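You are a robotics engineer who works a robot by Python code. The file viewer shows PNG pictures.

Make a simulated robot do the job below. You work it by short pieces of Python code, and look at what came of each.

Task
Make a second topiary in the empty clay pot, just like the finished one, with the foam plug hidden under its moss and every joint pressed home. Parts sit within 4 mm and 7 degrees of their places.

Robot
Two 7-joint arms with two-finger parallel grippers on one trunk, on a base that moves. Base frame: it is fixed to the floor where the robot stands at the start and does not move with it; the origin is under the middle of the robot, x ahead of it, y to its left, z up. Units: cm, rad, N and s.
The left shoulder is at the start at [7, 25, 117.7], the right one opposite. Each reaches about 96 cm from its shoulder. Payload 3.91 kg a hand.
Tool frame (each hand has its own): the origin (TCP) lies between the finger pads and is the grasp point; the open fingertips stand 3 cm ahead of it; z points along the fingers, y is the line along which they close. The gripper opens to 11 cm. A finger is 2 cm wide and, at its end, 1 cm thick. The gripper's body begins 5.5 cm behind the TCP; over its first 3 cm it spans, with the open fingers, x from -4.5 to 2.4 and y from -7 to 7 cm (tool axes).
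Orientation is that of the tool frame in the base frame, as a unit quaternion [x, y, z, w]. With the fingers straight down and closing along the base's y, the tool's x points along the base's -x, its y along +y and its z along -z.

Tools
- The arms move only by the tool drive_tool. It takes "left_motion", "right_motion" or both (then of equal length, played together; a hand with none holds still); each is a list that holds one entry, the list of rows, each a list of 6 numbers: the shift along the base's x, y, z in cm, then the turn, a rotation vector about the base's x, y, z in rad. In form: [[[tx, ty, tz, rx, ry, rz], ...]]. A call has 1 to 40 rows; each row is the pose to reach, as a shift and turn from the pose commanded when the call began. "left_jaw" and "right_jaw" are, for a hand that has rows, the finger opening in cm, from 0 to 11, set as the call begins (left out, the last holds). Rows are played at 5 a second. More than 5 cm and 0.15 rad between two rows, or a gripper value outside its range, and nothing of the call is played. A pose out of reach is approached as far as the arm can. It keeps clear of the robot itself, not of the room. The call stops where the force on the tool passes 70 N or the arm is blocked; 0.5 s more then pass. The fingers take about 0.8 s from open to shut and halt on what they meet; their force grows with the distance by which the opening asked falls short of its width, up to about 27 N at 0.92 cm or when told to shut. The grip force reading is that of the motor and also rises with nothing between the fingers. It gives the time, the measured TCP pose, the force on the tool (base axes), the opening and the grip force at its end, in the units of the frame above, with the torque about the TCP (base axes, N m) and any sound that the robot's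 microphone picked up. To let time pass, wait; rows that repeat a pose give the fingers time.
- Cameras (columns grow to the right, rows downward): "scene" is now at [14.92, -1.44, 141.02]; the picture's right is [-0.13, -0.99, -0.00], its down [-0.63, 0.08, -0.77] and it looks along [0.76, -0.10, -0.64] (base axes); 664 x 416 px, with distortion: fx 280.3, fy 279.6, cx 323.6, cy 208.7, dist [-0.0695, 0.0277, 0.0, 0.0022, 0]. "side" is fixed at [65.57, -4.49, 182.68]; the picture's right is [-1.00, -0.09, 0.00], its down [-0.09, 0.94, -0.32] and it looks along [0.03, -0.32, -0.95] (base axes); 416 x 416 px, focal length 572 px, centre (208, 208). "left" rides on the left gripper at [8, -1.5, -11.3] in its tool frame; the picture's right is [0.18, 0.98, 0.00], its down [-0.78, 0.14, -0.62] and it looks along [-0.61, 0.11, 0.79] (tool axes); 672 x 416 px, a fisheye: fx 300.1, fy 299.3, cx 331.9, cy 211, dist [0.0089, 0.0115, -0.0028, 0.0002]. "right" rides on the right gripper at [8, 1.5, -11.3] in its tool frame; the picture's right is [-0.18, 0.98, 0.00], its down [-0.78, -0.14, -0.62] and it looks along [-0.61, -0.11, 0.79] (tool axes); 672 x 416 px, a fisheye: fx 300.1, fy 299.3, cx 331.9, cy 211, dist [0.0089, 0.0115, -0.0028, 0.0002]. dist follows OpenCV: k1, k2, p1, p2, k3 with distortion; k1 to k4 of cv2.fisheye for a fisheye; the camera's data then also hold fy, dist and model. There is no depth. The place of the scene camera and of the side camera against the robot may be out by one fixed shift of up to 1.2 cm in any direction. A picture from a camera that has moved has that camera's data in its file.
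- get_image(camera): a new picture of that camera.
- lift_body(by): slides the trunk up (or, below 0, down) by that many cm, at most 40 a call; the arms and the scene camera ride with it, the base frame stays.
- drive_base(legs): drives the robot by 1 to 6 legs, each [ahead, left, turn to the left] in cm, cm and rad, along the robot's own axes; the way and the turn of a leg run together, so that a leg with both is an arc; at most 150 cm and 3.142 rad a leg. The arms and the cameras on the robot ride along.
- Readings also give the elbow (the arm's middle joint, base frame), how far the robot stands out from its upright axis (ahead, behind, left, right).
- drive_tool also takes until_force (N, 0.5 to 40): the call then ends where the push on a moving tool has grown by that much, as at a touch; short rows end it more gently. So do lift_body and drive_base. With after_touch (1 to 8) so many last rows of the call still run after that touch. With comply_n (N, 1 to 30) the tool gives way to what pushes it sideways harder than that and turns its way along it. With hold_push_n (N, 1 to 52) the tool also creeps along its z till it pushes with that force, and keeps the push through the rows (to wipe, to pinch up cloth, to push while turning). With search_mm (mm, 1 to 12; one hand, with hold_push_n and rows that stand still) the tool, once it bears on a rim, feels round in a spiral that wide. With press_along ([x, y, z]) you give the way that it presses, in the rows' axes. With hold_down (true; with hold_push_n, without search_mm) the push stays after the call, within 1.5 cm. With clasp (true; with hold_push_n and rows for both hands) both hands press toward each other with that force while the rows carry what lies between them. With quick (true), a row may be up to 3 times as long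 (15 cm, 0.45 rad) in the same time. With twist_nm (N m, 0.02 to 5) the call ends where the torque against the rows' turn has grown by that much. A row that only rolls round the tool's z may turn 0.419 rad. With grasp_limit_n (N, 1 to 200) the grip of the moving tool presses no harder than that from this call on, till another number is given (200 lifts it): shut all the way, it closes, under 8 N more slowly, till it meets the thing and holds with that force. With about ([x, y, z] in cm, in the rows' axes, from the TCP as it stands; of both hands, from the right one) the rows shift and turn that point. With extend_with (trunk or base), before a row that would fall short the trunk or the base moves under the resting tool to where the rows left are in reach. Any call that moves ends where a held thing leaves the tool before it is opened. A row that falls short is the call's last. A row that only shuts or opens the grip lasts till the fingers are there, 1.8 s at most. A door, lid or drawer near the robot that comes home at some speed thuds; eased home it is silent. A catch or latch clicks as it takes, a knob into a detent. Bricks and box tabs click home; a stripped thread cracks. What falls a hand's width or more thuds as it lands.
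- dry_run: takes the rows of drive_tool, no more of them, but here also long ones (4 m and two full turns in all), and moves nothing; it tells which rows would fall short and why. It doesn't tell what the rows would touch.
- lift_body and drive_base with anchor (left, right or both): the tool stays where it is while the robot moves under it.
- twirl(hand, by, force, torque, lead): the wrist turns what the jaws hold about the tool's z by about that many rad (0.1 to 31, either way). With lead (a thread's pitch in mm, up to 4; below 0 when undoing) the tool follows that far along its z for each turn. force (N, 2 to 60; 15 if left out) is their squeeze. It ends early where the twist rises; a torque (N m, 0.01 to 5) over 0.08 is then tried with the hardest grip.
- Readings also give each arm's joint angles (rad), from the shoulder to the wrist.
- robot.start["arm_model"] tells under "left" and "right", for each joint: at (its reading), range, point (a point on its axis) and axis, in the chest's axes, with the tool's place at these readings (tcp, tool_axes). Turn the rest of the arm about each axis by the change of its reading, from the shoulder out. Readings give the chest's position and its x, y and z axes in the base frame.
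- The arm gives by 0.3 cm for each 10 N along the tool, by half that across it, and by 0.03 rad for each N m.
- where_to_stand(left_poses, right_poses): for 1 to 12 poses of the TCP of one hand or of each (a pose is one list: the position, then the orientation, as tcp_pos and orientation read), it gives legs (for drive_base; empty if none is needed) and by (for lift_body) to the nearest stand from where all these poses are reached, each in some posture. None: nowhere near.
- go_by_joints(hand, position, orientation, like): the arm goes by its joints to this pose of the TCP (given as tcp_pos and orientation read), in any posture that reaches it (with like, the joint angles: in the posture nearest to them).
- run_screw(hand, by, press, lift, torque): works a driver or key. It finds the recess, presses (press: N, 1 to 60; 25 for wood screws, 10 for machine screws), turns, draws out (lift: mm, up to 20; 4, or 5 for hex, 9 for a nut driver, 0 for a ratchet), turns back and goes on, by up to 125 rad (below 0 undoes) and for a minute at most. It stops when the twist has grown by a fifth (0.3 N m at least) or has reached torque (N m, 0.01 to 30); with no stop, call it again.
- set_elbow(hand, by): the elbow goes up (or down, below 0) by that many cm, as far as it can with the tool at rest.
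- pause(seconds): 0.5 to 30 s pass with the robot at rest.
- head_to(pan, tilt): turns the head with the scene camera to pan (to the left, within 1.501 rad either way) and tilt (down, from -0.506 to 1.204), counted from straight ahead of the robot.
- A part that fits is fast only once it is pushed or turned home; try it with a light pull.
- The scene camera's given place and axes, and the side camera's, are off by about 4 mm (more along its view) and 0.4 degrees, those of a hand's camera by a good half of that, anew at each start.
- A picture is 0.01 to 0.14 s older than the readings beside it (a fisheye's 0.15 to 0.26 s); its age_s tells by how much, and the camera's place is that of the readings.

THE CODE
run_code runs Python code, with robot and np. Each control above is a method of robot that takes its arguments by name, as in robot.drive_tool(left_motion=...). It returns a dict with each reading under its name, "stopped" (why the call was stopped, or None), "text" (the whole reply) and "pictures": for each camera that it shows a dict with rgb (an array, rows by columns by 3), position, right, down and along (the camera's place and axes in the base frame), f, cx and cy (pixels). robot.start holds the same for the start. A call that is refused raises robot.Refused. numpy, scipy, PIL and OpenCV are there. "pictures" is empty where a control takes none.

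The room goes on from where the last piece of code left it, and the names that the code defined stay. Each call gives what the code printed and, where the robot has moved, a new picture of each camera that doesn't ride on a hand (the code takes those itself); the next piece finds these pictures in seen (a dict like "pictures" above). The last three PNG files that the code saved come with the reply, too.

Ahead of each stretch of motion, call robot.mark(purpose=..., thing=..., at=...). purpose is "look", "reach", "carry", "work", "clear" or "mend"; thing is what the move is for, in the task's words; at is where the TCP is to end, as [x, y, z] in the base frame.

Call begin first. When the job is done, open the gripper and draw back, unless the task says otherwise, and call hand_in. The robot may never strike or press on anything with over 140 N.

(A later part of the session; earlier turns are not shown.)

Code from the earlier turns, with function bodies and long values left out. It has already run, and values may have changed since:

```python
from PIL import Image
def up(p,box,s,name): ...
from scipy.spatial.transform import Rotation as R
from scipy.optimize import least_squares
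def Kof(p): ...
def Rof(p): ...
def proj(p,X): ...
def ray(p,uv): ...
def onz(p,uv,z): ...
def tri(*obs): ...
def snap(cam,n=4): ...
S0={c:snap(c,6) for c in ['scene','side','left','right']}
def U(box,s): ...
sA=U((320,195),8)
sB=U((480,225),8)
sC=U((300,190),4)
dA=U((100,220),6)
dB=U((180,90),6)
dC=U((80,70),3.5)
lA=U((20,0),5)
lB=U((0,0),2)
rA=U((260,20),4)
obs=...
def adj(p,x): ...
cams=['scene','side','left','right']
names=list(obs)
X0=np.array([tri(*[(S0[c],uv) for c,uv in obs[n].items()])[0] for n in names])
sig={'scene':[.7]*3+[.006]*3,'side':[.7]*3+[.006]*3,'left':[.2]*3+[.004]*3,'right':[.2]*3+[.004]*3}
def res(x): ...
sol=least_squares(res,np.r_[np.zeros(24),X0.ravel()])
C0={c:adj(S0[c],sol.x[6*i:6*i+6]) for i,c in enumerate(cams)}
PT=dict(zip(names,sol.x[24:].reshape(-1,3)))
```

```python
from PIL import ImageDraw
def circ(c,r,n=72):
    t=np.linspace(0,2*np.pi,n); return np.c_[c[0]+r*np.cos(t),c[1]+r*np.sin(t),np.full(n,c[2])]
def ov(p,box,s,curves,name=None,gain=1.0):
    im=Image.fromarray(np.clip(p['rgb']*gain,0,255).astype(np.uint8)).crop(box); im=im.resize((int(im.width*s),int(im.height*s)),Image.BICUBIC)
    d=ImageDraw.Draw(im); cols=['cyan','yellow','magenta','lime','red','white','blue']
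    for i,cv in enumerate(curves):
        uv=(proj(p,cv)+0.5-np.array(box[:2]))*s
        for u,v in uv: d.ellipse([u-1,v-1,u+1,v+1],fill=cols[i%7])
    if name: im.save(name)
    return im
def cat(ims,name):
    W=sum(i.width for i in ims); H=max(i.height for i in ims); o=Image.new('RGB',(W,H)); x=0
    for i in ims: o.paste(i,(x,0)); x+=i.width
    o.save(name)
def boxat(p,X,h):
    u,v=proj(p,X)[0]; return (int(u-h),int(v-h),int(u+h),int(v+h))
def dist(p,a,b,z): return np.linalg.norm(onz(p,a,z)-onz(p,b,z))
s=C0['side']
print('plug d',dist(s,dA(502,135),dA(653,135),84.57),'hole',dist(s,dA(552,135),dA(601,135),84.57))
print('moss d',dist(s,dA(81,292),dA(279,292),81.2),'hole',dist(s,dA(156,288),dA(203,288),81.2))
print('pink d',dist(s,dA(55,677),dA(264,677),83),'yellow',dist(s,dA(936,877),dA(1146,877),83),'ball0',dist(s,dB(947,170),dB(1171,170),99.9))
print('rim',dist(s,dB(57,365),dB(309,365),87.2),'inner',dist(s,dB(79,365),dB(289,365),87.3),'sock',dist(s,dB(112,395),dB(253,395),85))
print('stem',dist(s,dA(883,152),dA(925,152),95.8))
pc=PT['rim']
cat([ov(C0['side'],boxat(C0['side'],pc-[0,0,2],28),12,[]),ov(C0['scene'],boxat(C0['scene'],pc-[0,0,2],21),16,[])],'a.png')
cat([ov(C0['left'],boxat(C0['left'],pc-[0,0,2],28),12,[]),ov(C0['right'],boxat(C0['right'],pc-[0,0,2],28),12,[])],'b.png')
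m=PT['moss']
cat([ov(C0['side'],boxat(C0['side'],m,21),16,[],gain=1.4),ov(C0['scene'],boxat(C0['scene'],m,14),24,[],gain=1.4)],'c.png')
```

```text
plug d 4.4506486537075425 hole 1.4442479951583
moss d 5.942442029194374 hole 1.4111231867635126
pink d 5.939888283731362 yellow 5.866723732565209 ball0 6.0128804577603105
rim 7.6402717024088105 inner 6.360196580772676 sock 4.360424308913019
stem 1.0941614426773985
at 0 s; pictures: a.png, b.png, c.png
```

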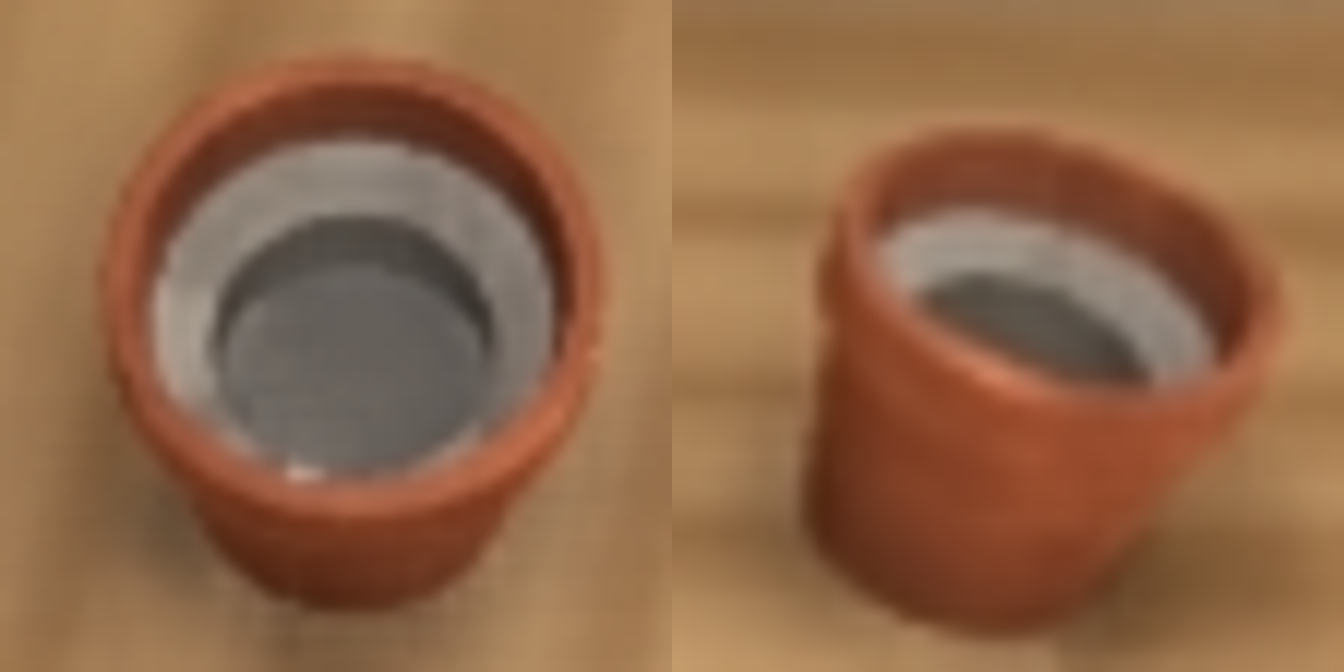

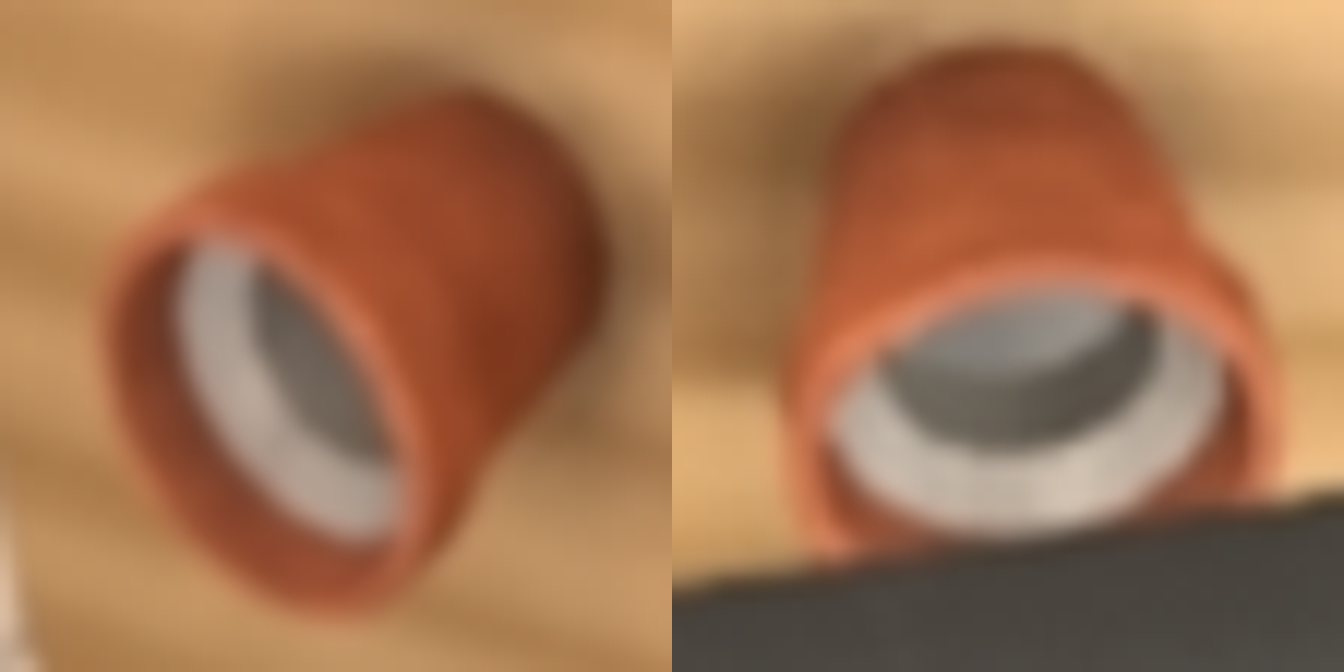

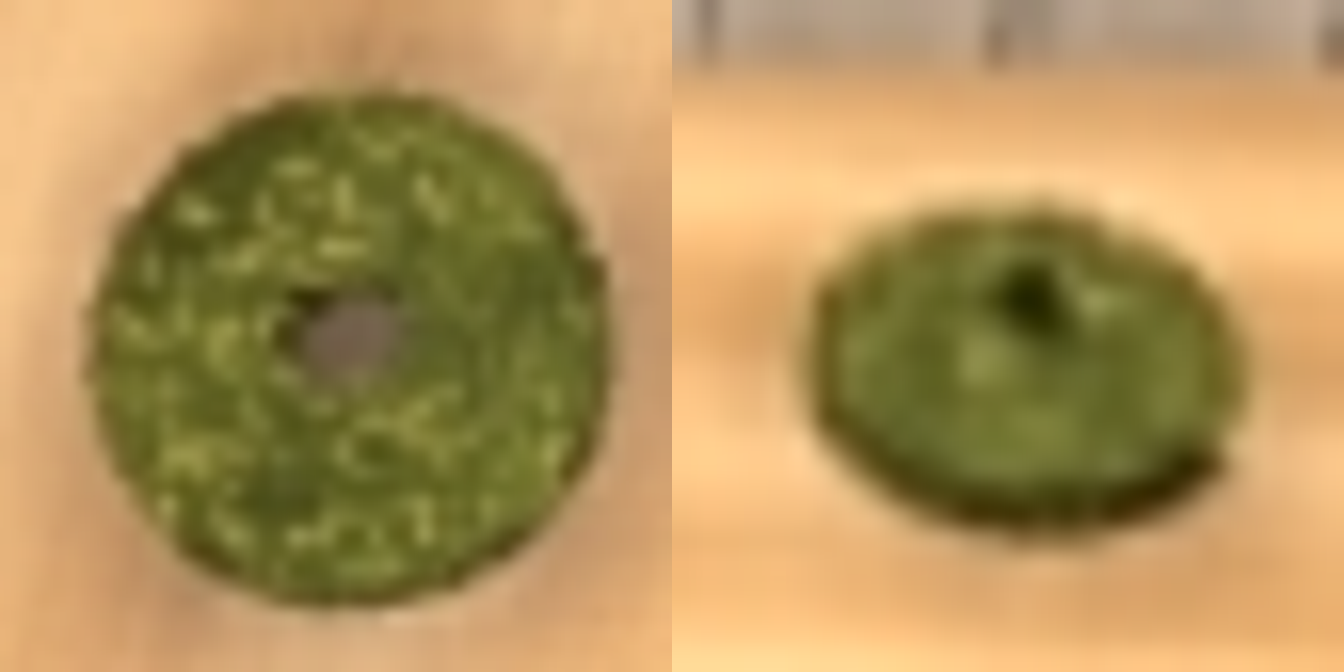

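```python
bs=U(boxat(C0['side'],pc-[0,0,2],28),12); bc=U(boxat(C0['scene'],pc-[0,0,2],21),16); bl=U(boxat(C0['left'],pc-[0,0,2],28),12); br=U(boxat(C0['right'],pc-[0,0,2],28),12)
def fitc(pts,c0,r0,fixxy=False,fixz=False):
    def f(x):
        r=[]
        for p,uv in pts:
            cv=proj(p,circ(x[:3],x[3],720)); dd=np.linalg.norm(cv-uv,axis=1); i=dd.argmin()
            t=cv[(i+1)%719]-cv[(i-1)%719]; t/=np.linalg.norm(t); e=np.array(uv)-cv[i]
            r.append(t[0]*e[1]-t[1]*e[0])
        if fixxy: r+=list((x[:2]-c0[:2])*30)
        if fixz: r.append((x[2]-c0[2])*100)
        return r
    s=least_squares(f,np.r_[c0,r0],diff_step=1e-4); return s.x.round(2),np.round(np.sqrt(2*s.cost/len(pts)),2)
def PP(c,f,l,dx=0): return [(C0[c],np.array(f(u-dx,v))) for u,v in l]
top=PP('side',bs,[(153,320),(355,138),(555,320),(220,188),(490,192)])+PP('scene',bc,[(975,207),(1100,243),(1200,320),(900,225)],672)+PP('left',bl,[(175,310),(220,445),(350,543)])+PP('right',br,[(1020,540),(1224,380),(1150,495),(880,485)],672)
print('cone top',fitc(top,pc-[0,0,2],3))
bot=PP('side',bs,[(213,345),(355,214),(495,345),(260,250),(450,250),(460,445),(250,440)])+PP('scene',bc,[(985,270),(1080,300),(1145,365),(920,290)],672)+PP('left',bl,[(248,300),(285,400),(370,465)])+PP('right',br,[(1010,455),(1162,335),(1110,420),(910,410)],672)
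print('cone bot',fitc(bot,pc-[0,0,3],2.2))
fl=PP('side',bs,[(355,260),(260,300),(450,298),(228,360),(482,360)])+PP('right',br,[(1000,372),(1090,340),(920,352)],672)
print('floor',fitc(fl,pc-[0,0,5],2.2),fitc(fl,pc-[0,0,5],2.2,True))
inn=PP('side',bs,[(140,290),(355,83),(572,290),(355,485),(210,140),(500,140),(210,430),(500,432)])+PP('scene',bc,[(868,220),(1140,390),(1250,300),(980,345)],672)+PP('left',bl,[(115,320),(210,232),(400,490),(330,325),(335,598)])+PP('right',br,[(1050,283),(1250,420),(822,460),(900,335),(1190,330)],672)
print('inner rim',fitc(inn,pc,3.2))
ms=U(boxat(C0['side'],m,21),16); mc=U(boxat(C0['scene'],m,14),24)
print('moss hole',tri((C0['side'],ms(343,330)),(C0['scene'],mc(1035-672,305))))
print('moss base',fitc(PP('side',ms,[(85,350),(612,350),(350,610),(160,530),(535,530)])+PP('scene',mc,[(815,390),(1040,540),(900,505),(1180,505),(1243,390)],672),m,3))
print('stem0 base',tri((C0['side'],dB(969,345)),(C0['scene'],sB(365,478)),(C0['right'],rA(344,392))))
```

```text
cone top (array([ 68.48, -47.15,  86.23,   3.03]), np.float64(0.4))
cone bot (array([ 68.46, -47.15,  85.22,   2.21]), np.float64(0.23))
floor (array([ 68.45, -47.34,  83.48,   2.05]), np.float64(0.19)) (array([ 68.52, -47.22,  83.35,   2.13]), np.float64(0.43))
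inner rim (array([ 68.47, -47.2 ,  87.58,   3.27]), np.float64(0.36))
moss hole (array([ 81.  , -25.48,  82.2 ]), [0.0, 0.0])
moss base (array([ 81.15, -25.61,  80.5 ,   2.96]), np.float64(0.18))
stem0 base (array([ 45.12, -49.45,  88.93]), [0.11, 0.1, 0.09])
at 0 s; pictures: none, as the robot has not moved
```

```python
Q0=[0,1,0,0]
cur=np.array(robot.start['right_tcp_pos'])
T={'plug':[69.5,-30.6,86.3],'pot':[68.5,-47.2,90.5],'moss':[81.05,-25.5,83.6],'stem':[60.5,-27.8,94],'stemup':[68.5,-47.2,104],'ball':[79.8,-14,84],'ballup':[68.5,-47.2,106]}
for k,v in T.items():
    r=robot.dry_run(right_motion=[[list(np.array(v)-cur)+[0,0,0]]]); print(k,r['text'])
print(r.keys())
r=robot.where_to_stand(right_poses=[v+Q0 for v in T.values()]); print(r)
```

```text
plug every row is in reach
pot every row is in reach
moss every row is in reach
stem every row is in reach
stemup every row is in reach
ball every row is in reach
ballup every row is in reach
dict_keys(['stopped', 'text', 'every row is in reach', 'pictures'])
{'stopped': None, 'text': 'legs: [[0.0, 0.0, 0.524]]\nby: -10.0', 'legs': [[0.0, 0.0, 0.524]], 'by': -10.0, 'pictures': {}}
at 0 s; pictures: scene, side
```

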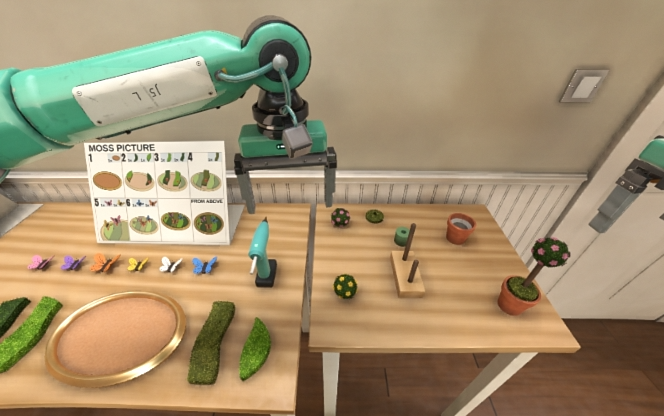

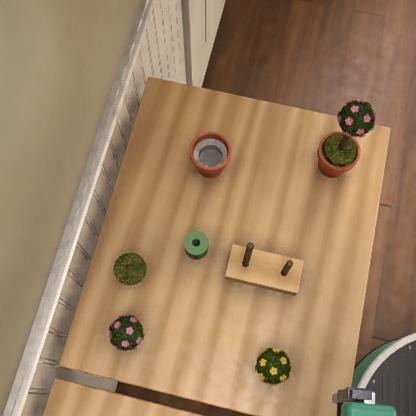

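```python
AM=robot.start['arm_model']
def fk(q,hand='right',chest=None,axes=None):
    m=AM[hand]; chest=np.array(robot.start['chest position'] if chest is None else chest); A=np.array(robot.start['chest axes'] if axes is None else axes).T
    Rm=np.eye(3); t=np.zeros(3); pts=[]
    for i in range(7):
        p=np.array(m['point'][i]); a=np.array(m['axis'][i]); a=a/np.linalg.norm(a)
        pts.append(Rm@p+t); Ri=R.from_rotvec(a*(q[i]-m['at'][i])).as_matrix()
        t=Rm@(p-Ri@p)+t; Rm=Rm@Ri
    pts.append(Rm@np.array(m['tcp'])+t)
    return np.array(pts)@A.T+chest, A@Rm@np.array(m['tool_axes']).T
def ik(pos,Rt,q0,hand='right',chest=None):
    lo,hi=np.array(AM[hand]['range']).T
    def f(q):
        P,Rm=fk(q,hand,chest); return np.r_[P[-1]-pos,30*R.from_matrix(Rm@Rt.T).as_rotvec(),0.05*(q-q0)]
    s=least_squares(f,np.clip(q0,lo+1e-3,hi-1e-3),bounds=(lo,hi)); return s.x,s.cost
RD=R.from_quat(Q0).as_matrix()
def segd(a,b,c):
    t=np.clip((c-a)@(b-a)/((b-a)@(b-a)),0,1); return np.linalg.norm(a+t*(b-a)-c)
q=np.array(robot.start['right_joint angles']); p=cur.copy()
for k in ['plug','pot','moss','pot','stem','stemup','ball','ballup']:
    for s_ in np.linspace(0,1,12)[1:]: q,c=ik(p+(np.array(T[k])-p)*s_,RD,q)
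    p=np.array(T[k]); P,_=fk(q); print(k,q.round(2),round(c,4),'elbow',P[3].round(1),'clear ball0',round(min(segd(P[3],P[4],PT['ball0']),segd(P[4],P[5],PT['ball0']))-3,1))
```

```text
plug [ 1.02  0.61 -0.93  1.29 -2.09  1.71 -2.65] 0.0 elbow [ 36.3 -46.5 101. ] clear ball0 2.9
pot [ 1.05  0.82 -0.86  1.19 -2.01  1.72 -2.93] 0.0 elbow [ 32.2 -53.3 104.8] clear ball0 3.7
moss [ 1.24  0.21 -0.99  0.49 -2.17  1.51 -2.93] 0.0 elbow [ 44.7 -31.6 105.9] clear ball0 15.8
pot [ 1.05  0.82 -0.86  1.19 -2.01  1.72 -2.93] 0.0 elbow [ 32.2 -53.3 104.9] clear ball0 3.7
stem [ 0.99  0.73 -0.87  1.7  -1.97  1.89 -2.39] 0.0 elbow [ 33.5 -50.6 102.1] clear ball0 4.2
stemup [ 1.26  0.82 -0.84  1.21 -1.97  1.94 -2.91] 0.0 elbow [ 34.3 -53.3 110.2] clear ball0 10.6
ball [ 1.23  0.08 -1.02  0.56 -2.18  1.54 -2.75] 0.0001 elbow [ 45.  -26.5 105.4] clear ball0 20.5
ballup [ 1.29  0.82 -0.83  1.2  -1.97  1.98 -2.91] 0.0 elbow [ 34.7 -53.2 111.1] clear ball0 11.5
at 0 s; pictures: none, as the robot has not moved
```

```python
print('wall-floor',onz(C0['scene'],(600,319),0),onz(C0['scene'],(660,319),0))
def Rz(a): return R.from_rotvec([0,0,a]).as_matrix()
def ik_el(pos,Rt,q0,ez):
    lo,hi=np.array(AM['right']['range']).T
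    def f(q):
        P,Rm=fk(q); return np.r_[P[-1]-pos,30*R.from_matrix(Rm@Rt.T).as_rotvec(),0.01*(q-q0),0.1*(P[3][2]-ez)]
    return least_squares(f,np.clip(q0,lo+1e-3,hi-1e-3),bounds=(lo,hi)).x
def clr(P,c=PT['ball0'],r=3): return round(min(segd(P[2],P[3],c),segd(P[3],P[4],c),segd(P[4],P[5],c))-r,1)
T['hover']=[69.5,-30.6,102]
for de in [0,10,20]:
    q=np.array(robot.start['right_joint angles']); p=cur.copy()
    for e in np.linspace(0,de,5): q=ik_el(cur,RD,q,118.9+e)
    print('de',de,q.round(2),fk(q)[0][3].round(1)); y0=0
    for k in ['hover','plug','pot','moss','pot','stem','stemup','ball','ballup']:
        mn=99
        for s_ in np.linspace(0,1,12)[1:]:
            q,c=ik(p+(np.array(T[k])-p)*s_,Rz(y0+(-np.pi/2-y0)*s_)@RD,q); mn=min(mn,clr(fk(q)[0]))
        y0=-np.pi/2
        p=np.array(T[k]); P,_=fk(q); print('  ',k,q.round(2),round(c,3),'elbow',P[3].round(1),'clear',mn,clr(P,PT['longtop'],0))
```

```text
wall-floor [  70.39821619 -158.17567778    0.        ] [  66.75544647 -189.36452782    0.        ]
de 0 [ 2.93  1.56 -2.45  2.03 -1.34  1.99 -2.62] [  8.8 -65.  118.9]
   hover [ 2.09  0.55 -2.43  1.34 -0.97  1.19 -1.1 ] 0.0 elbow [ 37.8 -44.9 133.8] clear 26.8 26.9
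   plug [ 1.85  0.51 -2.47  1.29 -1.04  0.96 -1.08] 0.0 elbow [ 41.5 -43.5 125.8] clear 19.5 13.4
   pot [ 1.91  0.75 -2.49  1.19 -1.03  1.07 -1.39] 0.0 elbow [ 35.8 -51.5 126.3] clear 16.7 25.1
   moss [ 1.53  0.18 -2.33  0.49 -0.88  1.2  -1.38] 0.0 elbow [ 46.5 -30.7 114.8] clear 16.9 13.9
   pot [ 1.91  0.75 -2.49  1.19 -1.03  1.07 -1.39] 0.0 elbow [ 35.8 -51.5 126.3] clear 16.7 25.1
   stem [ 2.12  0.61 -2.53  1.7  -1.12  0.96 -0.84] 0.0 elbow [ 36.4 -46.9 133.7] clear 16.9 17.2
   stemup [ 2.14  0.76 -2.49  1.21 -1.    1.29 -1.4 ] 0.0 elbow [ 32.9 -51.8 132.3] clear 22.9 34.4
   ball [ 1.56  0.04 -2.34  0.56 -0.89  1.18 -1.19] 0.0 elbow [ 46.9 -25.3 115.8] clear 24.1 16.4
   ballup [ 2.16  0.76 -2.48  1.2  -0.99  1.32 -1.4 ] 0.0 elbow [ 32.6 -51.7 133. ] clear 24.5 36.0
de 10 [ 2.97  1.55 -2.49  2.03 -1.33  1.99 -2.62] [  8.8 -65.  119.3]
   hover [ 2.1   0.54 -2.45  1.34 -0.95  1.18 -1.11] 0.0 elbow [ 37.8 -44.6 134.2] clear 27.0 26.9
   plug [ 1.85  0.5  -2.49  1.29 -1.02  0.94 -1.09] 0.0 elbow [ 41.6 -43.2 126.1] clear 19.8 13.4
   pot [ 1.92  0.75 -2.51  1.19 -1.01  1.06 -1.4 ] 0.0 elbow [ 35.9 -51.3 126.6] clear 16.9 25.1
   moss [ 1.54  0.18 -2.35  0.49 -0.86  1.2  -1.38] 0.0 elbow [ 46.5 -30.6 114.9] clear 17.0 13.9
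   pot [ 1.92  0.75 -2.51  1.19 -1.01  1.06 -1.4 ] 0.0 elbow [ 35.9 -51.3 126.6] clear 16.9 25.1
   stem [ 2.13  0.59 -2.55  1.7  -1.1   0.94 -0.85] 0.0 elbow [ 36.5 -46.5 134.2] clear 17.1 17.2
   stemup [ 2.14  0.75 -2.51  1.21 -0.98  1.28 -1.4 ] 0.0 elbow [ 33.  -51.5 132.6] clear 23.1 34.4
   ball [ 1.56  0.04 -2.36  0.56 -0.86  1.18 -1.2 ] 0.0 elbow [ 47.  -25.2 116. ] clear 24.4 16.5
   ballup [ 2.17  0.75 -2.51  1.2  -0.97  1.31 -1.41] 0.0 elbow [ 32.7 -51.4 133.4] clear 24.8 36.0
de 20 [ 2.97  1.55 -2.5   2.03 -1.33  1.98 -2.62] [  8.9 -65.  119.6]
   hover [ 2.11  0.54 -2.46  1.34 -0.95  1.17 -1.11] 0.0 elbow [ 37.8 -44.5 134.2] clear 27.0 26.9
   plug [ 1.85  0.5  -2.49  1.29 -1.01  0.94 -1.09] 0.0 elbow [ 41.6 -43.2 126.2] clear 19.8 13.4
   pot [ 1.92  0.74 -2.51  1.19 -1.01  1.06 -1.4 ] 0.0 elbow [ 35.9 -51.2 126.6] clear 16.9 25.1
   moss [ 1.54  0.18 -2.35  0.49 -0.86  1.2  -1.38] 0.0 elbow [ 46.5 -30.6 114.9] clear 17.1 13.9
   pot [ 1.92  0.74 -2.51  1.19 -1.01  1.06 -1.4 ] 0.0 elbow [ 35.9 -51.2 126.6] clear 16.9 25.1
   stem [ 2.13  0.59 -2.55  1.7  -1.1   0.94 -0.85] 0.0 elbow [ 36.5 -46.4 134.2] clear 17.1 17.2
   stemup [ 2.15  0.75 -2.51  1.21 -0.98  1.28 -1.4 ] 0.0 elbow [ 33.  -51.5 132.7] clear 23.1 34.4
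   ball [ 1.56  0.04 -2.37  0.56 -0.86  1.18 -1.2 ] 0.0 elbow [ 47.  -25.2 116. ] clear 24.4 16.5
   ballup [ 2.17  0.75 -2.51  1.2  -0.97  1.31 -1.41] 0.0 elbow [ 32.7 -51.4 133.4] clear 24.8 36.0
at 0 s; pictures: none, as the robot has not moved
```

```python
from scipy.ndimage import gaussian_filter1d
CMD={'p':np.array(robot.start['right_tcp_pos'],float),'R':R.from_quat(robot.start['right_orientation'])}
def yawR(deg): return R.from_matrix(Rz(np.radians(deg))@RD)
LOG=[]
def show(r):
    Rm=R.from_quat(r['right_orientation']); e=(Rm*R.from_quat(Q0).inv())
    print('t',r['time_s'],'stop',r['stopped'],'| p',r['right_tcp_pos'],'z-axis',Rm.as_matrix()[:,2].round(3),'yaw',round(np.degrees(e.as_rotvec()[2]),1),'F',r['right_wrist_force'],'T',r['right_torque'],'w',r['right_grip_width'],'g',r['right_finger_force'],'elb',r['right_elbow'],'chest',r['chest position'],[ (k,v) for k,v in r.items() if k not in robot.start and k!='taken'])
def rows_to(ways,Rt=None,step=3.5,rnd=1.5):
    P=np.array([CMD['p']]+[np.array(w,float) for w in ways]); L=np.r_[0,np.cumsum(np.linalg.norm(np.diff(P,axis=0),axis=1))]
    N=400; s=np.linspace(0,L[-1],N); D=np.c_[[np.interp(s,L,P[:,i]) for i in range(3)]].T
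    if len(ways)>1 and rnd>0:
        E=np.r_[2*D[0]-D[:0:-1],D,2*D[-1]-D[-2::-1]]; D=gaussian_filter1d(E,rnd/L[-1]*N,axis=0)[N-1:2*N-1]
    Rt=CMD['R'] if Rt is None else Rt; rv=(Rt*CMD['R'].inv()).as_rotvec()
    n=int(max(np.ceil(L[-1]*1.3/step),np.ceil(np.linalg.norm(rv)*1.3/0.14),1))
    t=np.linspace(0,1,n+1)[1:]; u=0.5*t+0.5*(1-np.cos(np.pi*t))/2
    return [list(np.array([np.interp(a,np.linspace(0,1,N),D[:,i]) for i in range(3)])-CMD['p'])+list(rv*a) for a in u],P[-1],Rt
def move(ways,Rt=None,step=3.5,rnd=1.5,jaw=None,**kw):
    rows,pe,Rt=rows_to(ways,Rt,step,rnd)
    if jaw is not None: kw['right_jaw']=jaw
    r=robot.drive_tool(right_motion=[[[float(x) for x in w] for w in rows]],**kw)
    CMD['p']=pe if not r['stopped'] else np.array(r['right_tcp_pos'],float); CMD['R']=Rt
    LOG.append(r); show(r); return r
tgt=[67,-31.5,106]
robot.mark(purpose='reach',thing='foam plug',at=tgt)
r=move([[53,-40.5,113.5],tgt],yawR(-60),step=4.5,rnd=4,jaw=7)
print(r['text'])
H={}
H[1]=snap('right'); H[1]['r']=r
up(H[1],(0,0,672,416),2,'a.png')
```

```text
t 5.9 stop None | p [66.88, -31.55, 106.15] z-axis [-0.001 -0.006 -1.   ] yaw -59.8 F [0.1, -0.4, 0.2] T [0.0, -0.02, -0.03] w 6.99 g 0.1 elb [35.65, -51.99, 125.67] chest [0.53, -0.13, 117.69] [("right joints allow a turn about the tool's z of", [4.538, -1.571])]
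time_s: 5.9
left_tcp_pos: [49.98, 0.33, 115.51]
left_orientation: [0.0, 1.0, 0.001, 0.0]
left_wrist_force: [-0.2, -0.9, 0.0]
left_torque: [0.05, 0.0, 0.0]
left_grip_width: 11.0
left_finger_force: 0.1
left_joint angles: [1.855, 0.34, -1.454, 1.766, -1.267, 1.721, -1.677]
left_elbow: [43.78, 36.45, 128.79]
right_tcp_pos: [66.88, -31.55, 106.15]
right_orientation: [0.499, 0.867, -0.003, 0.001]
right_wrist_force: [0.1, -0.4, 0.2]
right_torque: [0.0, -0.02, -0.03]
right_grip_width: 6.99
right_finger_force: 0.1
right_joint angles: [1.866, 0.785, -1.826, 1.456, -1.368, 1.553, -1.456]
right_elbow: [35.65, -51.99, 125.67]
right joints allow a turn about the tool's z of: [4.538, -1.571]
trunk travel left (down, up): [-61.2, 32.8]
robot x, y, heading: [-0.19, -0.25, -0.003]
stands out: [72.9, 29.0, 42.9, 60.1]
chest position: [0.53, -0.13, 117.69]
chest axes: [[1.0, 0.0001, -0.0042], [-0.0001, 1.0, 0.001], [0.0042, -0.001, 1.0]]
head pan, tilt: [-0.127, 0.689]
at 6 s; pictures: scene, side, a.png
```

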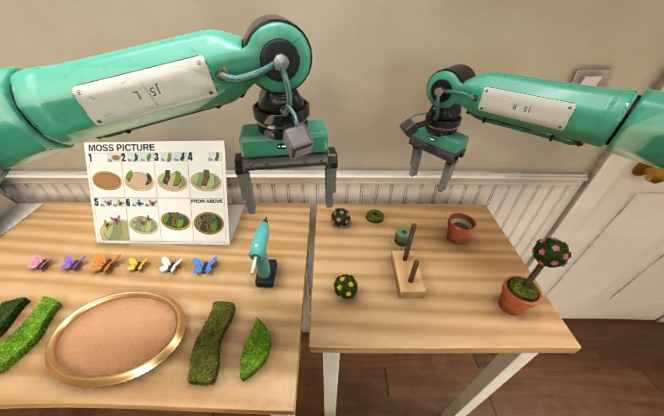

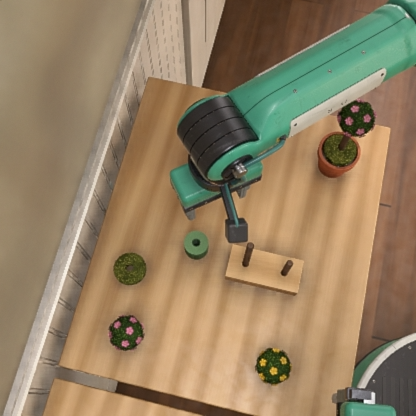

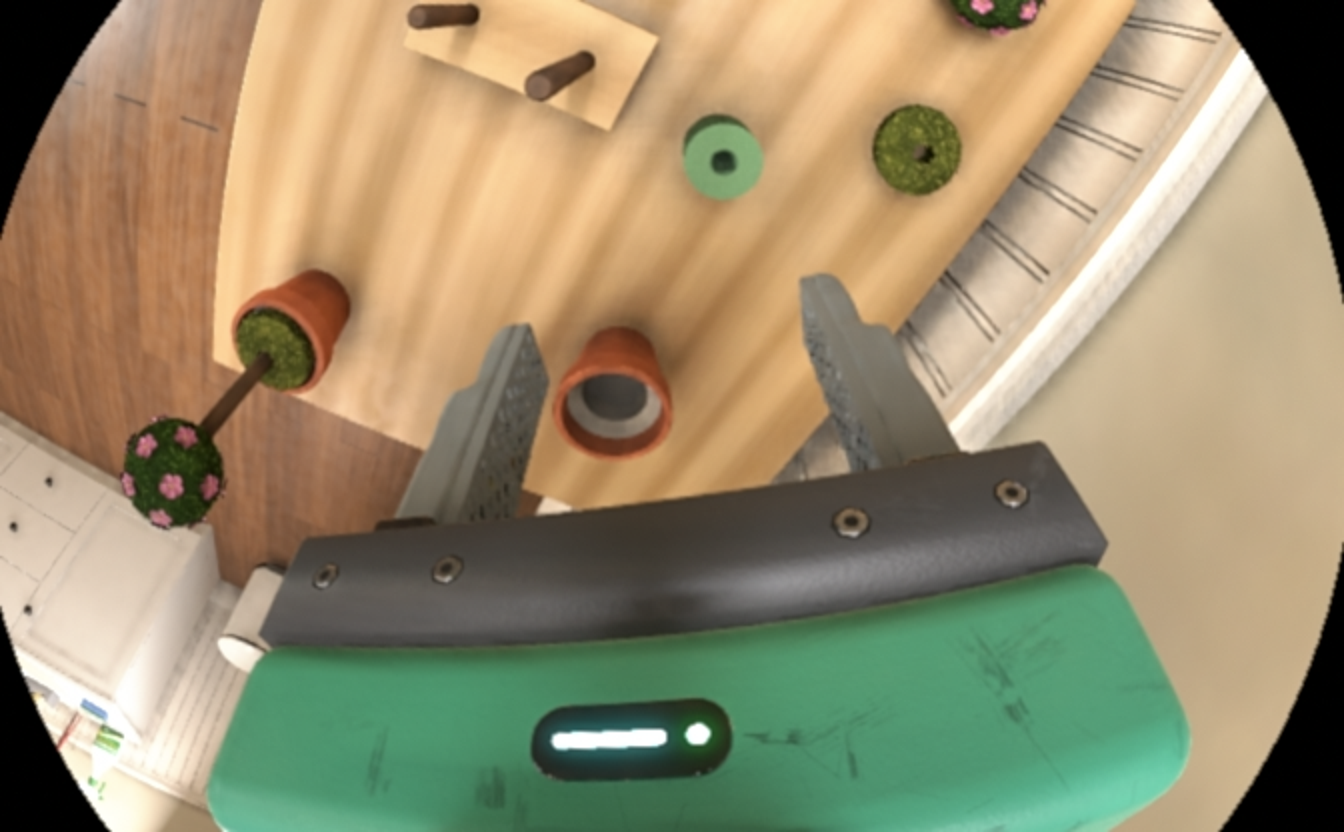

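```python
up(H[1],(190,0,490,110),4.5,'a.png')
up(H[1],(230,125,450,245),6,'b.png')
up(H[1],(50,125,190,275),6,'c.png')
for n in names: print(n,(proj(H[1],PT[n])[0]+.5).round(1)*2)
Rm=R.from_quat(r['right_orientation']); 
print(Rm.inv().apply(H[1]['position']-np.array(r['right_tcp_pos'])))
for sy in(-1,1):
  for sx in(-1,1): print(sx,sy,(proj(H[1],np.array(r['right_tcp_pos'])+Rm.apply([sx,3.5*sy,3]))[0]+.5-[230,125])*6)
```

```text
plugtop [716.6 169. ]
longtop [531.   94.6]
shorttop [413.2  24.2]
longbase [577.2  68.4]
shortbase [464.  21.]
blk_nl [437.4 -44.4]
blk_nr [398.6  52.4]
blk_fl [651.6  46. ]
blk_fr [601.2 137.4]
yellow [ 574.6 -239.2]
pink [986.6  -9.8]
ball0 [169.2 477.6]
rim0 [273.  350.6]
rim [607.  418.6]
tab_nr [211.2 363.6]
tab_nl [ 440.6 -380.4]
tab_fr [700.4 556.6]
moss [911.  156.8]
[  7.95368874   1.3775185  -11.43359428]
-1 -1 [283.31541261 397.944039  ]
1 -1 [223.64663351 221.55583064]
-1 1 [1003.57985169  286.8126786 ]
1 1 [988.44789318  95.76836471]
at 6 s; pictures: a.png, b.png, c.png
```

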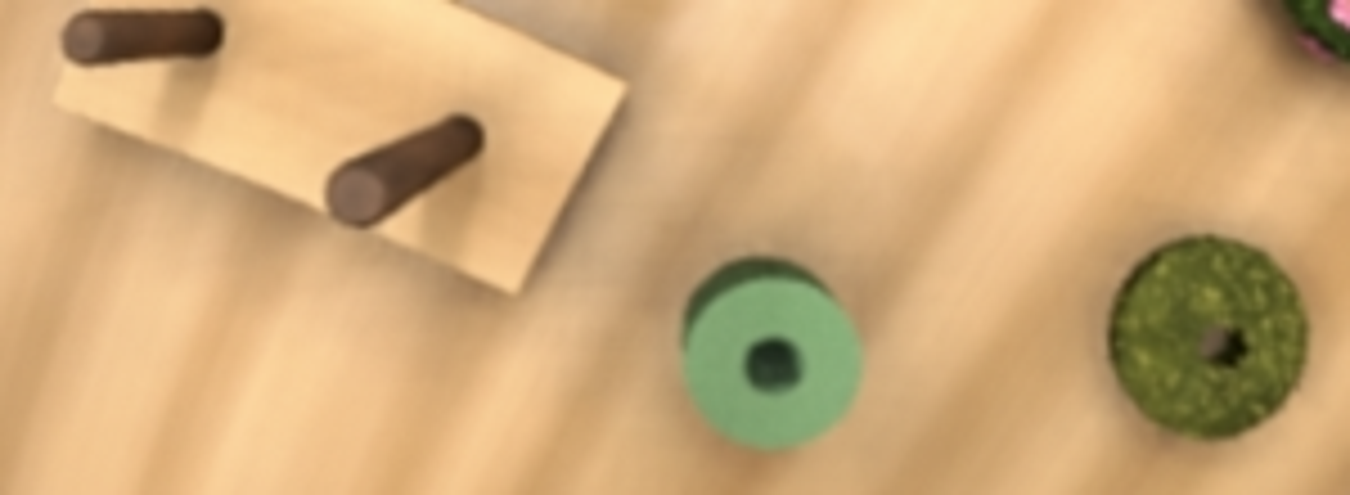

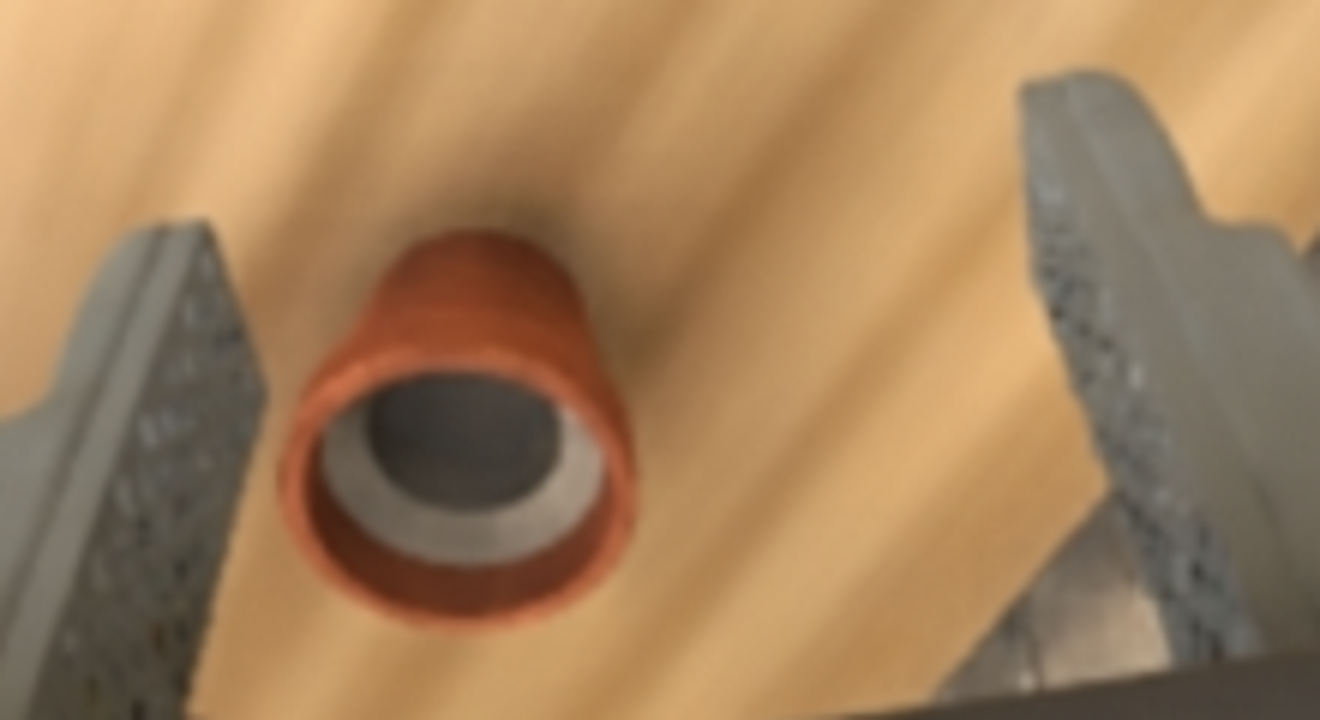

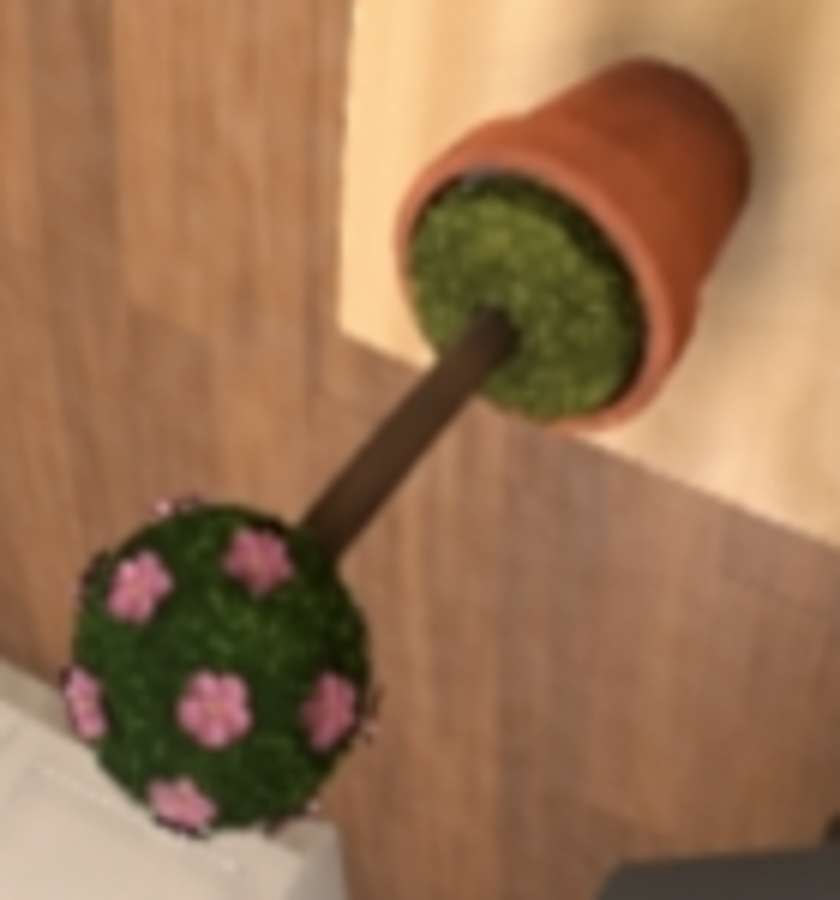

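```python
S0['right']['r']=robot.start
V={'scene':S0['scene'],'side':S0['side'],'left':S0['left'],'right':S0['right'],'h1':H[1]}
a=U((190,0),4.5); b=U((230,125),6); c=U((50,125),6)
for n,uv in {'plugtop':a(773,364),'longtop':a(358,195),'shorttop':a(86,40),'longbase':a(461,137),'shortbase':a(203,32),'blk_fl':a(628,87),'blk_fr':a(516,295),'blk_nr':a(53,102),'rim':b(458,487),'ball0':c(221,667),'tab_nr':c(339,328),'rim0':c(538,287)}.items(): obs[n]['h1']=uv
obs['mosshole']={'side':ms(343,330),'scene':mc(1035-672,305),'h1':a(1222,346)}
obs['moss']['h1']=a(1208,337)
obs['stem0']={'side':dB(969,345),'scene':sB(365,478),'h1':c(497,328)}
FING=[('h1',1,-1,7,b(207,220)),('h1',-1,-1,7,b(268,395)),('h1',1,1,7,b(1021,86)),('h1',-1,1,7,b(1031,272)),
      ('right',1,1,11,rA(708,457)),('right',-1,1,11,rA(710,580)),('right',1,-1,11,lB(464,338)),('right',-1,-1,11,lB(485,390))]
def hadj(p,he,x=np.zeros(6)):
    Rm=R.from_quat(p['r']['right_orientation']); return adj(p,np.r_[Rm.apply(he[:3])+x[:3],Rm.apply(he[3:6])+x[3:]])
def bundle(ref=None,verbose=True):
    global PT,CV,HE,VO
    cams=list(V); names=[n for n in obs if len(obs[n])>1]; nc=len(cams)
    X0=np.array([tri(*[(V[c],uv) for c,uv in obs[n].items()])[0] for n in names])
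    def mk(x):
        he=x[:9]; return {c:(hadj(V[c],he,x[9+6*i:15+6*i]) if 'r' in V[c] else adj(V[c],x[9+6*i:15+6*i])) for i,c in enumerate(cams)}
    def res(x):
        C=mk(x); he=x[:9]; X=x[9+6*nc:].reshape(-1,3); r=[]; d=dict(zip(names,X))
        for c in cams:
            ns=[n for n in names if c in obs[n]]
            if ns: r+=list(((proj(C[c],[d[n] for n in ns])-np.array([obs[n][c] for n in ns]))/0.4).ravel())
        for i,c in enumerate(cams):
            sg=([.15]*3+[.003]*3) if 'r' in V[c] else sig[c]
            if c==ref: sg=[.01]*3+[.001]*3
            r+=list(x[9+6*i:15+6*i]/sg)
        r+=list(he/([.2]*3+[.005]*3+[.3,.1,.1]))
        for c,sx,sy,w,uv in FING:
            rr=V[c]['r']; X=np.array(rr['right_tcp_pos'])+R.from_quat(rr['right_orientation']).apply([sx*(1+he[7]),sy*(w/2+he[6]),3+he[8]])
            r+=list((proj(hadj(V[c],he),X)[0]-uv)/0.8)
        r+=[(d['tab_nr'][2]-d['tab_nl'][2])/.05,(d['tab_nr'][2]-d['tab_fr'][2])/.05,(d['rim'][2]-d['rim0'][2])/.05,(d['pink'][2]-d['yellow'][2])/.1]
        return np.array(r)
    sol=least_squares(res,np.r_[np.zeros(9+6*nc),X0.ravel()],loss='soft_l1',f_scale=2)
    CV=mk(sol.x); HE=sol.x[:9]; PT=dict(zip(names,sol.x[9+6*nc:].reshape(-1,3))); VO=dict(zip(cams,sol.x[9:9+6*nc].reshape(-1,6)))
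    print('cost',round(sol.cost,1),'HE',HE.round(4))
    for c in cams: print(c,VO[c].round(4))
    if verbose:
        for n in names: print(n,PT[n].round(2),'maxres',max(np.abs(proj(CV[c],PT[n])[0]-uv).max() for c,uv in obs[n].items()).round(1))
np.set_printoptions(suppress=True,linewidth=160)
bundle()
```

```text
cost 35.0 HE [-0.1276 -0.0868  0.0959  0.0003 -0.003   0.0052  0.2013 -0.0434 -0.0406]
scene [ 0.3392  0.4612 -0.2687  0.0072 -0.002   0.0005]
side [-0.3242  0.6698 -0.3755 -0.0012  0.0017 -0.0012]
left [-0.042   0.0813 -0.0151  0.0023 -0.0041  0.0006]
right [ 0.0388 -0.0335  0.0071  0.0015  0.0007 -0.0011]
h1 [-0.0156 -0.0606  0.0304 -0.003   0.0003  0.0007]
plugtop [ 69.7  -30.51  84.38] maxres 0.2
longtop [ 60.66 -27.73  95.69] maxres 0.3
shorttop [ 53.76 -26.73  90.7 ] maxres 0.5
longbase [ 60.69 -27.71  83.3 ] maxres 0.3
shortbase [ 53.8  -26.72  83.23] maxres 0.2
blk_nl [ 51.23 -23.38  83.16] maxres 0.4
blk_nr [ 50.36 -29.25  83.22] maxres 0.3
blk_fl [ 64.08 -25.3   83.06] maxres 0.2
blk_fr [ 63.19 -31.18  83.13] maxres 0.3
yellow [ 54.7  -10.71  82.84] maxres 0.5
pink [ 80.05 -13.93  82.83] maxres 0.2
ball0 [ 45.23 -49.39  99.71] maxres 0.2
rim0 [ 45.25 -49.41  86.95] maxres 0.5
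rim [ 68.7  -47.23  86.97] maxres 0.3
tab_nr [ 33.88 -58.53  80.3 ] maxres 0.5
tab_nl [42.27 -0.57 80.29] maxres 1.1
tab_fr [ 82.96 -65.66  80.28] maxres 0.4
moss [ 81.27 -25.45  80.97] maxres 0.1
mosshole [ 81.27 -25.44  82.  ] maxres 0.0
stem0 [ 45.27 -49.34  88.78] maxres 0.4
at 6 s; pictures: none, as the robot has not moved
```

```python
robot.mark(purpose='reach',thing='foam plug',at=[69.7,-30.5,85.95])
r=move([[69.7,-30.5,97],[69.75,-30.5,89.0]],step=3.5,rnd=2.5)
def hs(k):
    H[k]=snap('right'); H[k]['r']=LOG[-1]; return hadj(H[k],HE)
p=hs(2); c_=PT['plugtop']
ov(p,(200,60,480,280),5,[circ(c_,2.2),circ(c_,0.72),circ([c_[0],c_[1],80.28],2.2)],'a.png')
up(p,(0,0,672,416),2,'b.png')
```

```text
t 8.1 stop None | p [69.54, -30.2, 89.26] z-axis [-0.001 -0.006 -1.   ] yaw -59.8 F [-0.5, 0.8, 0.1] T [0.03, 0.01, -0.02] w 6.99 g 0.1 elb [38.75, -49.0, 118.03] chest [0.56, -0.12, 117.69] [("right joints allow a turn about the tool's z of", [4.538, -1.396])]
at 8 s; pictures: scene, side, a.png, b.png
```

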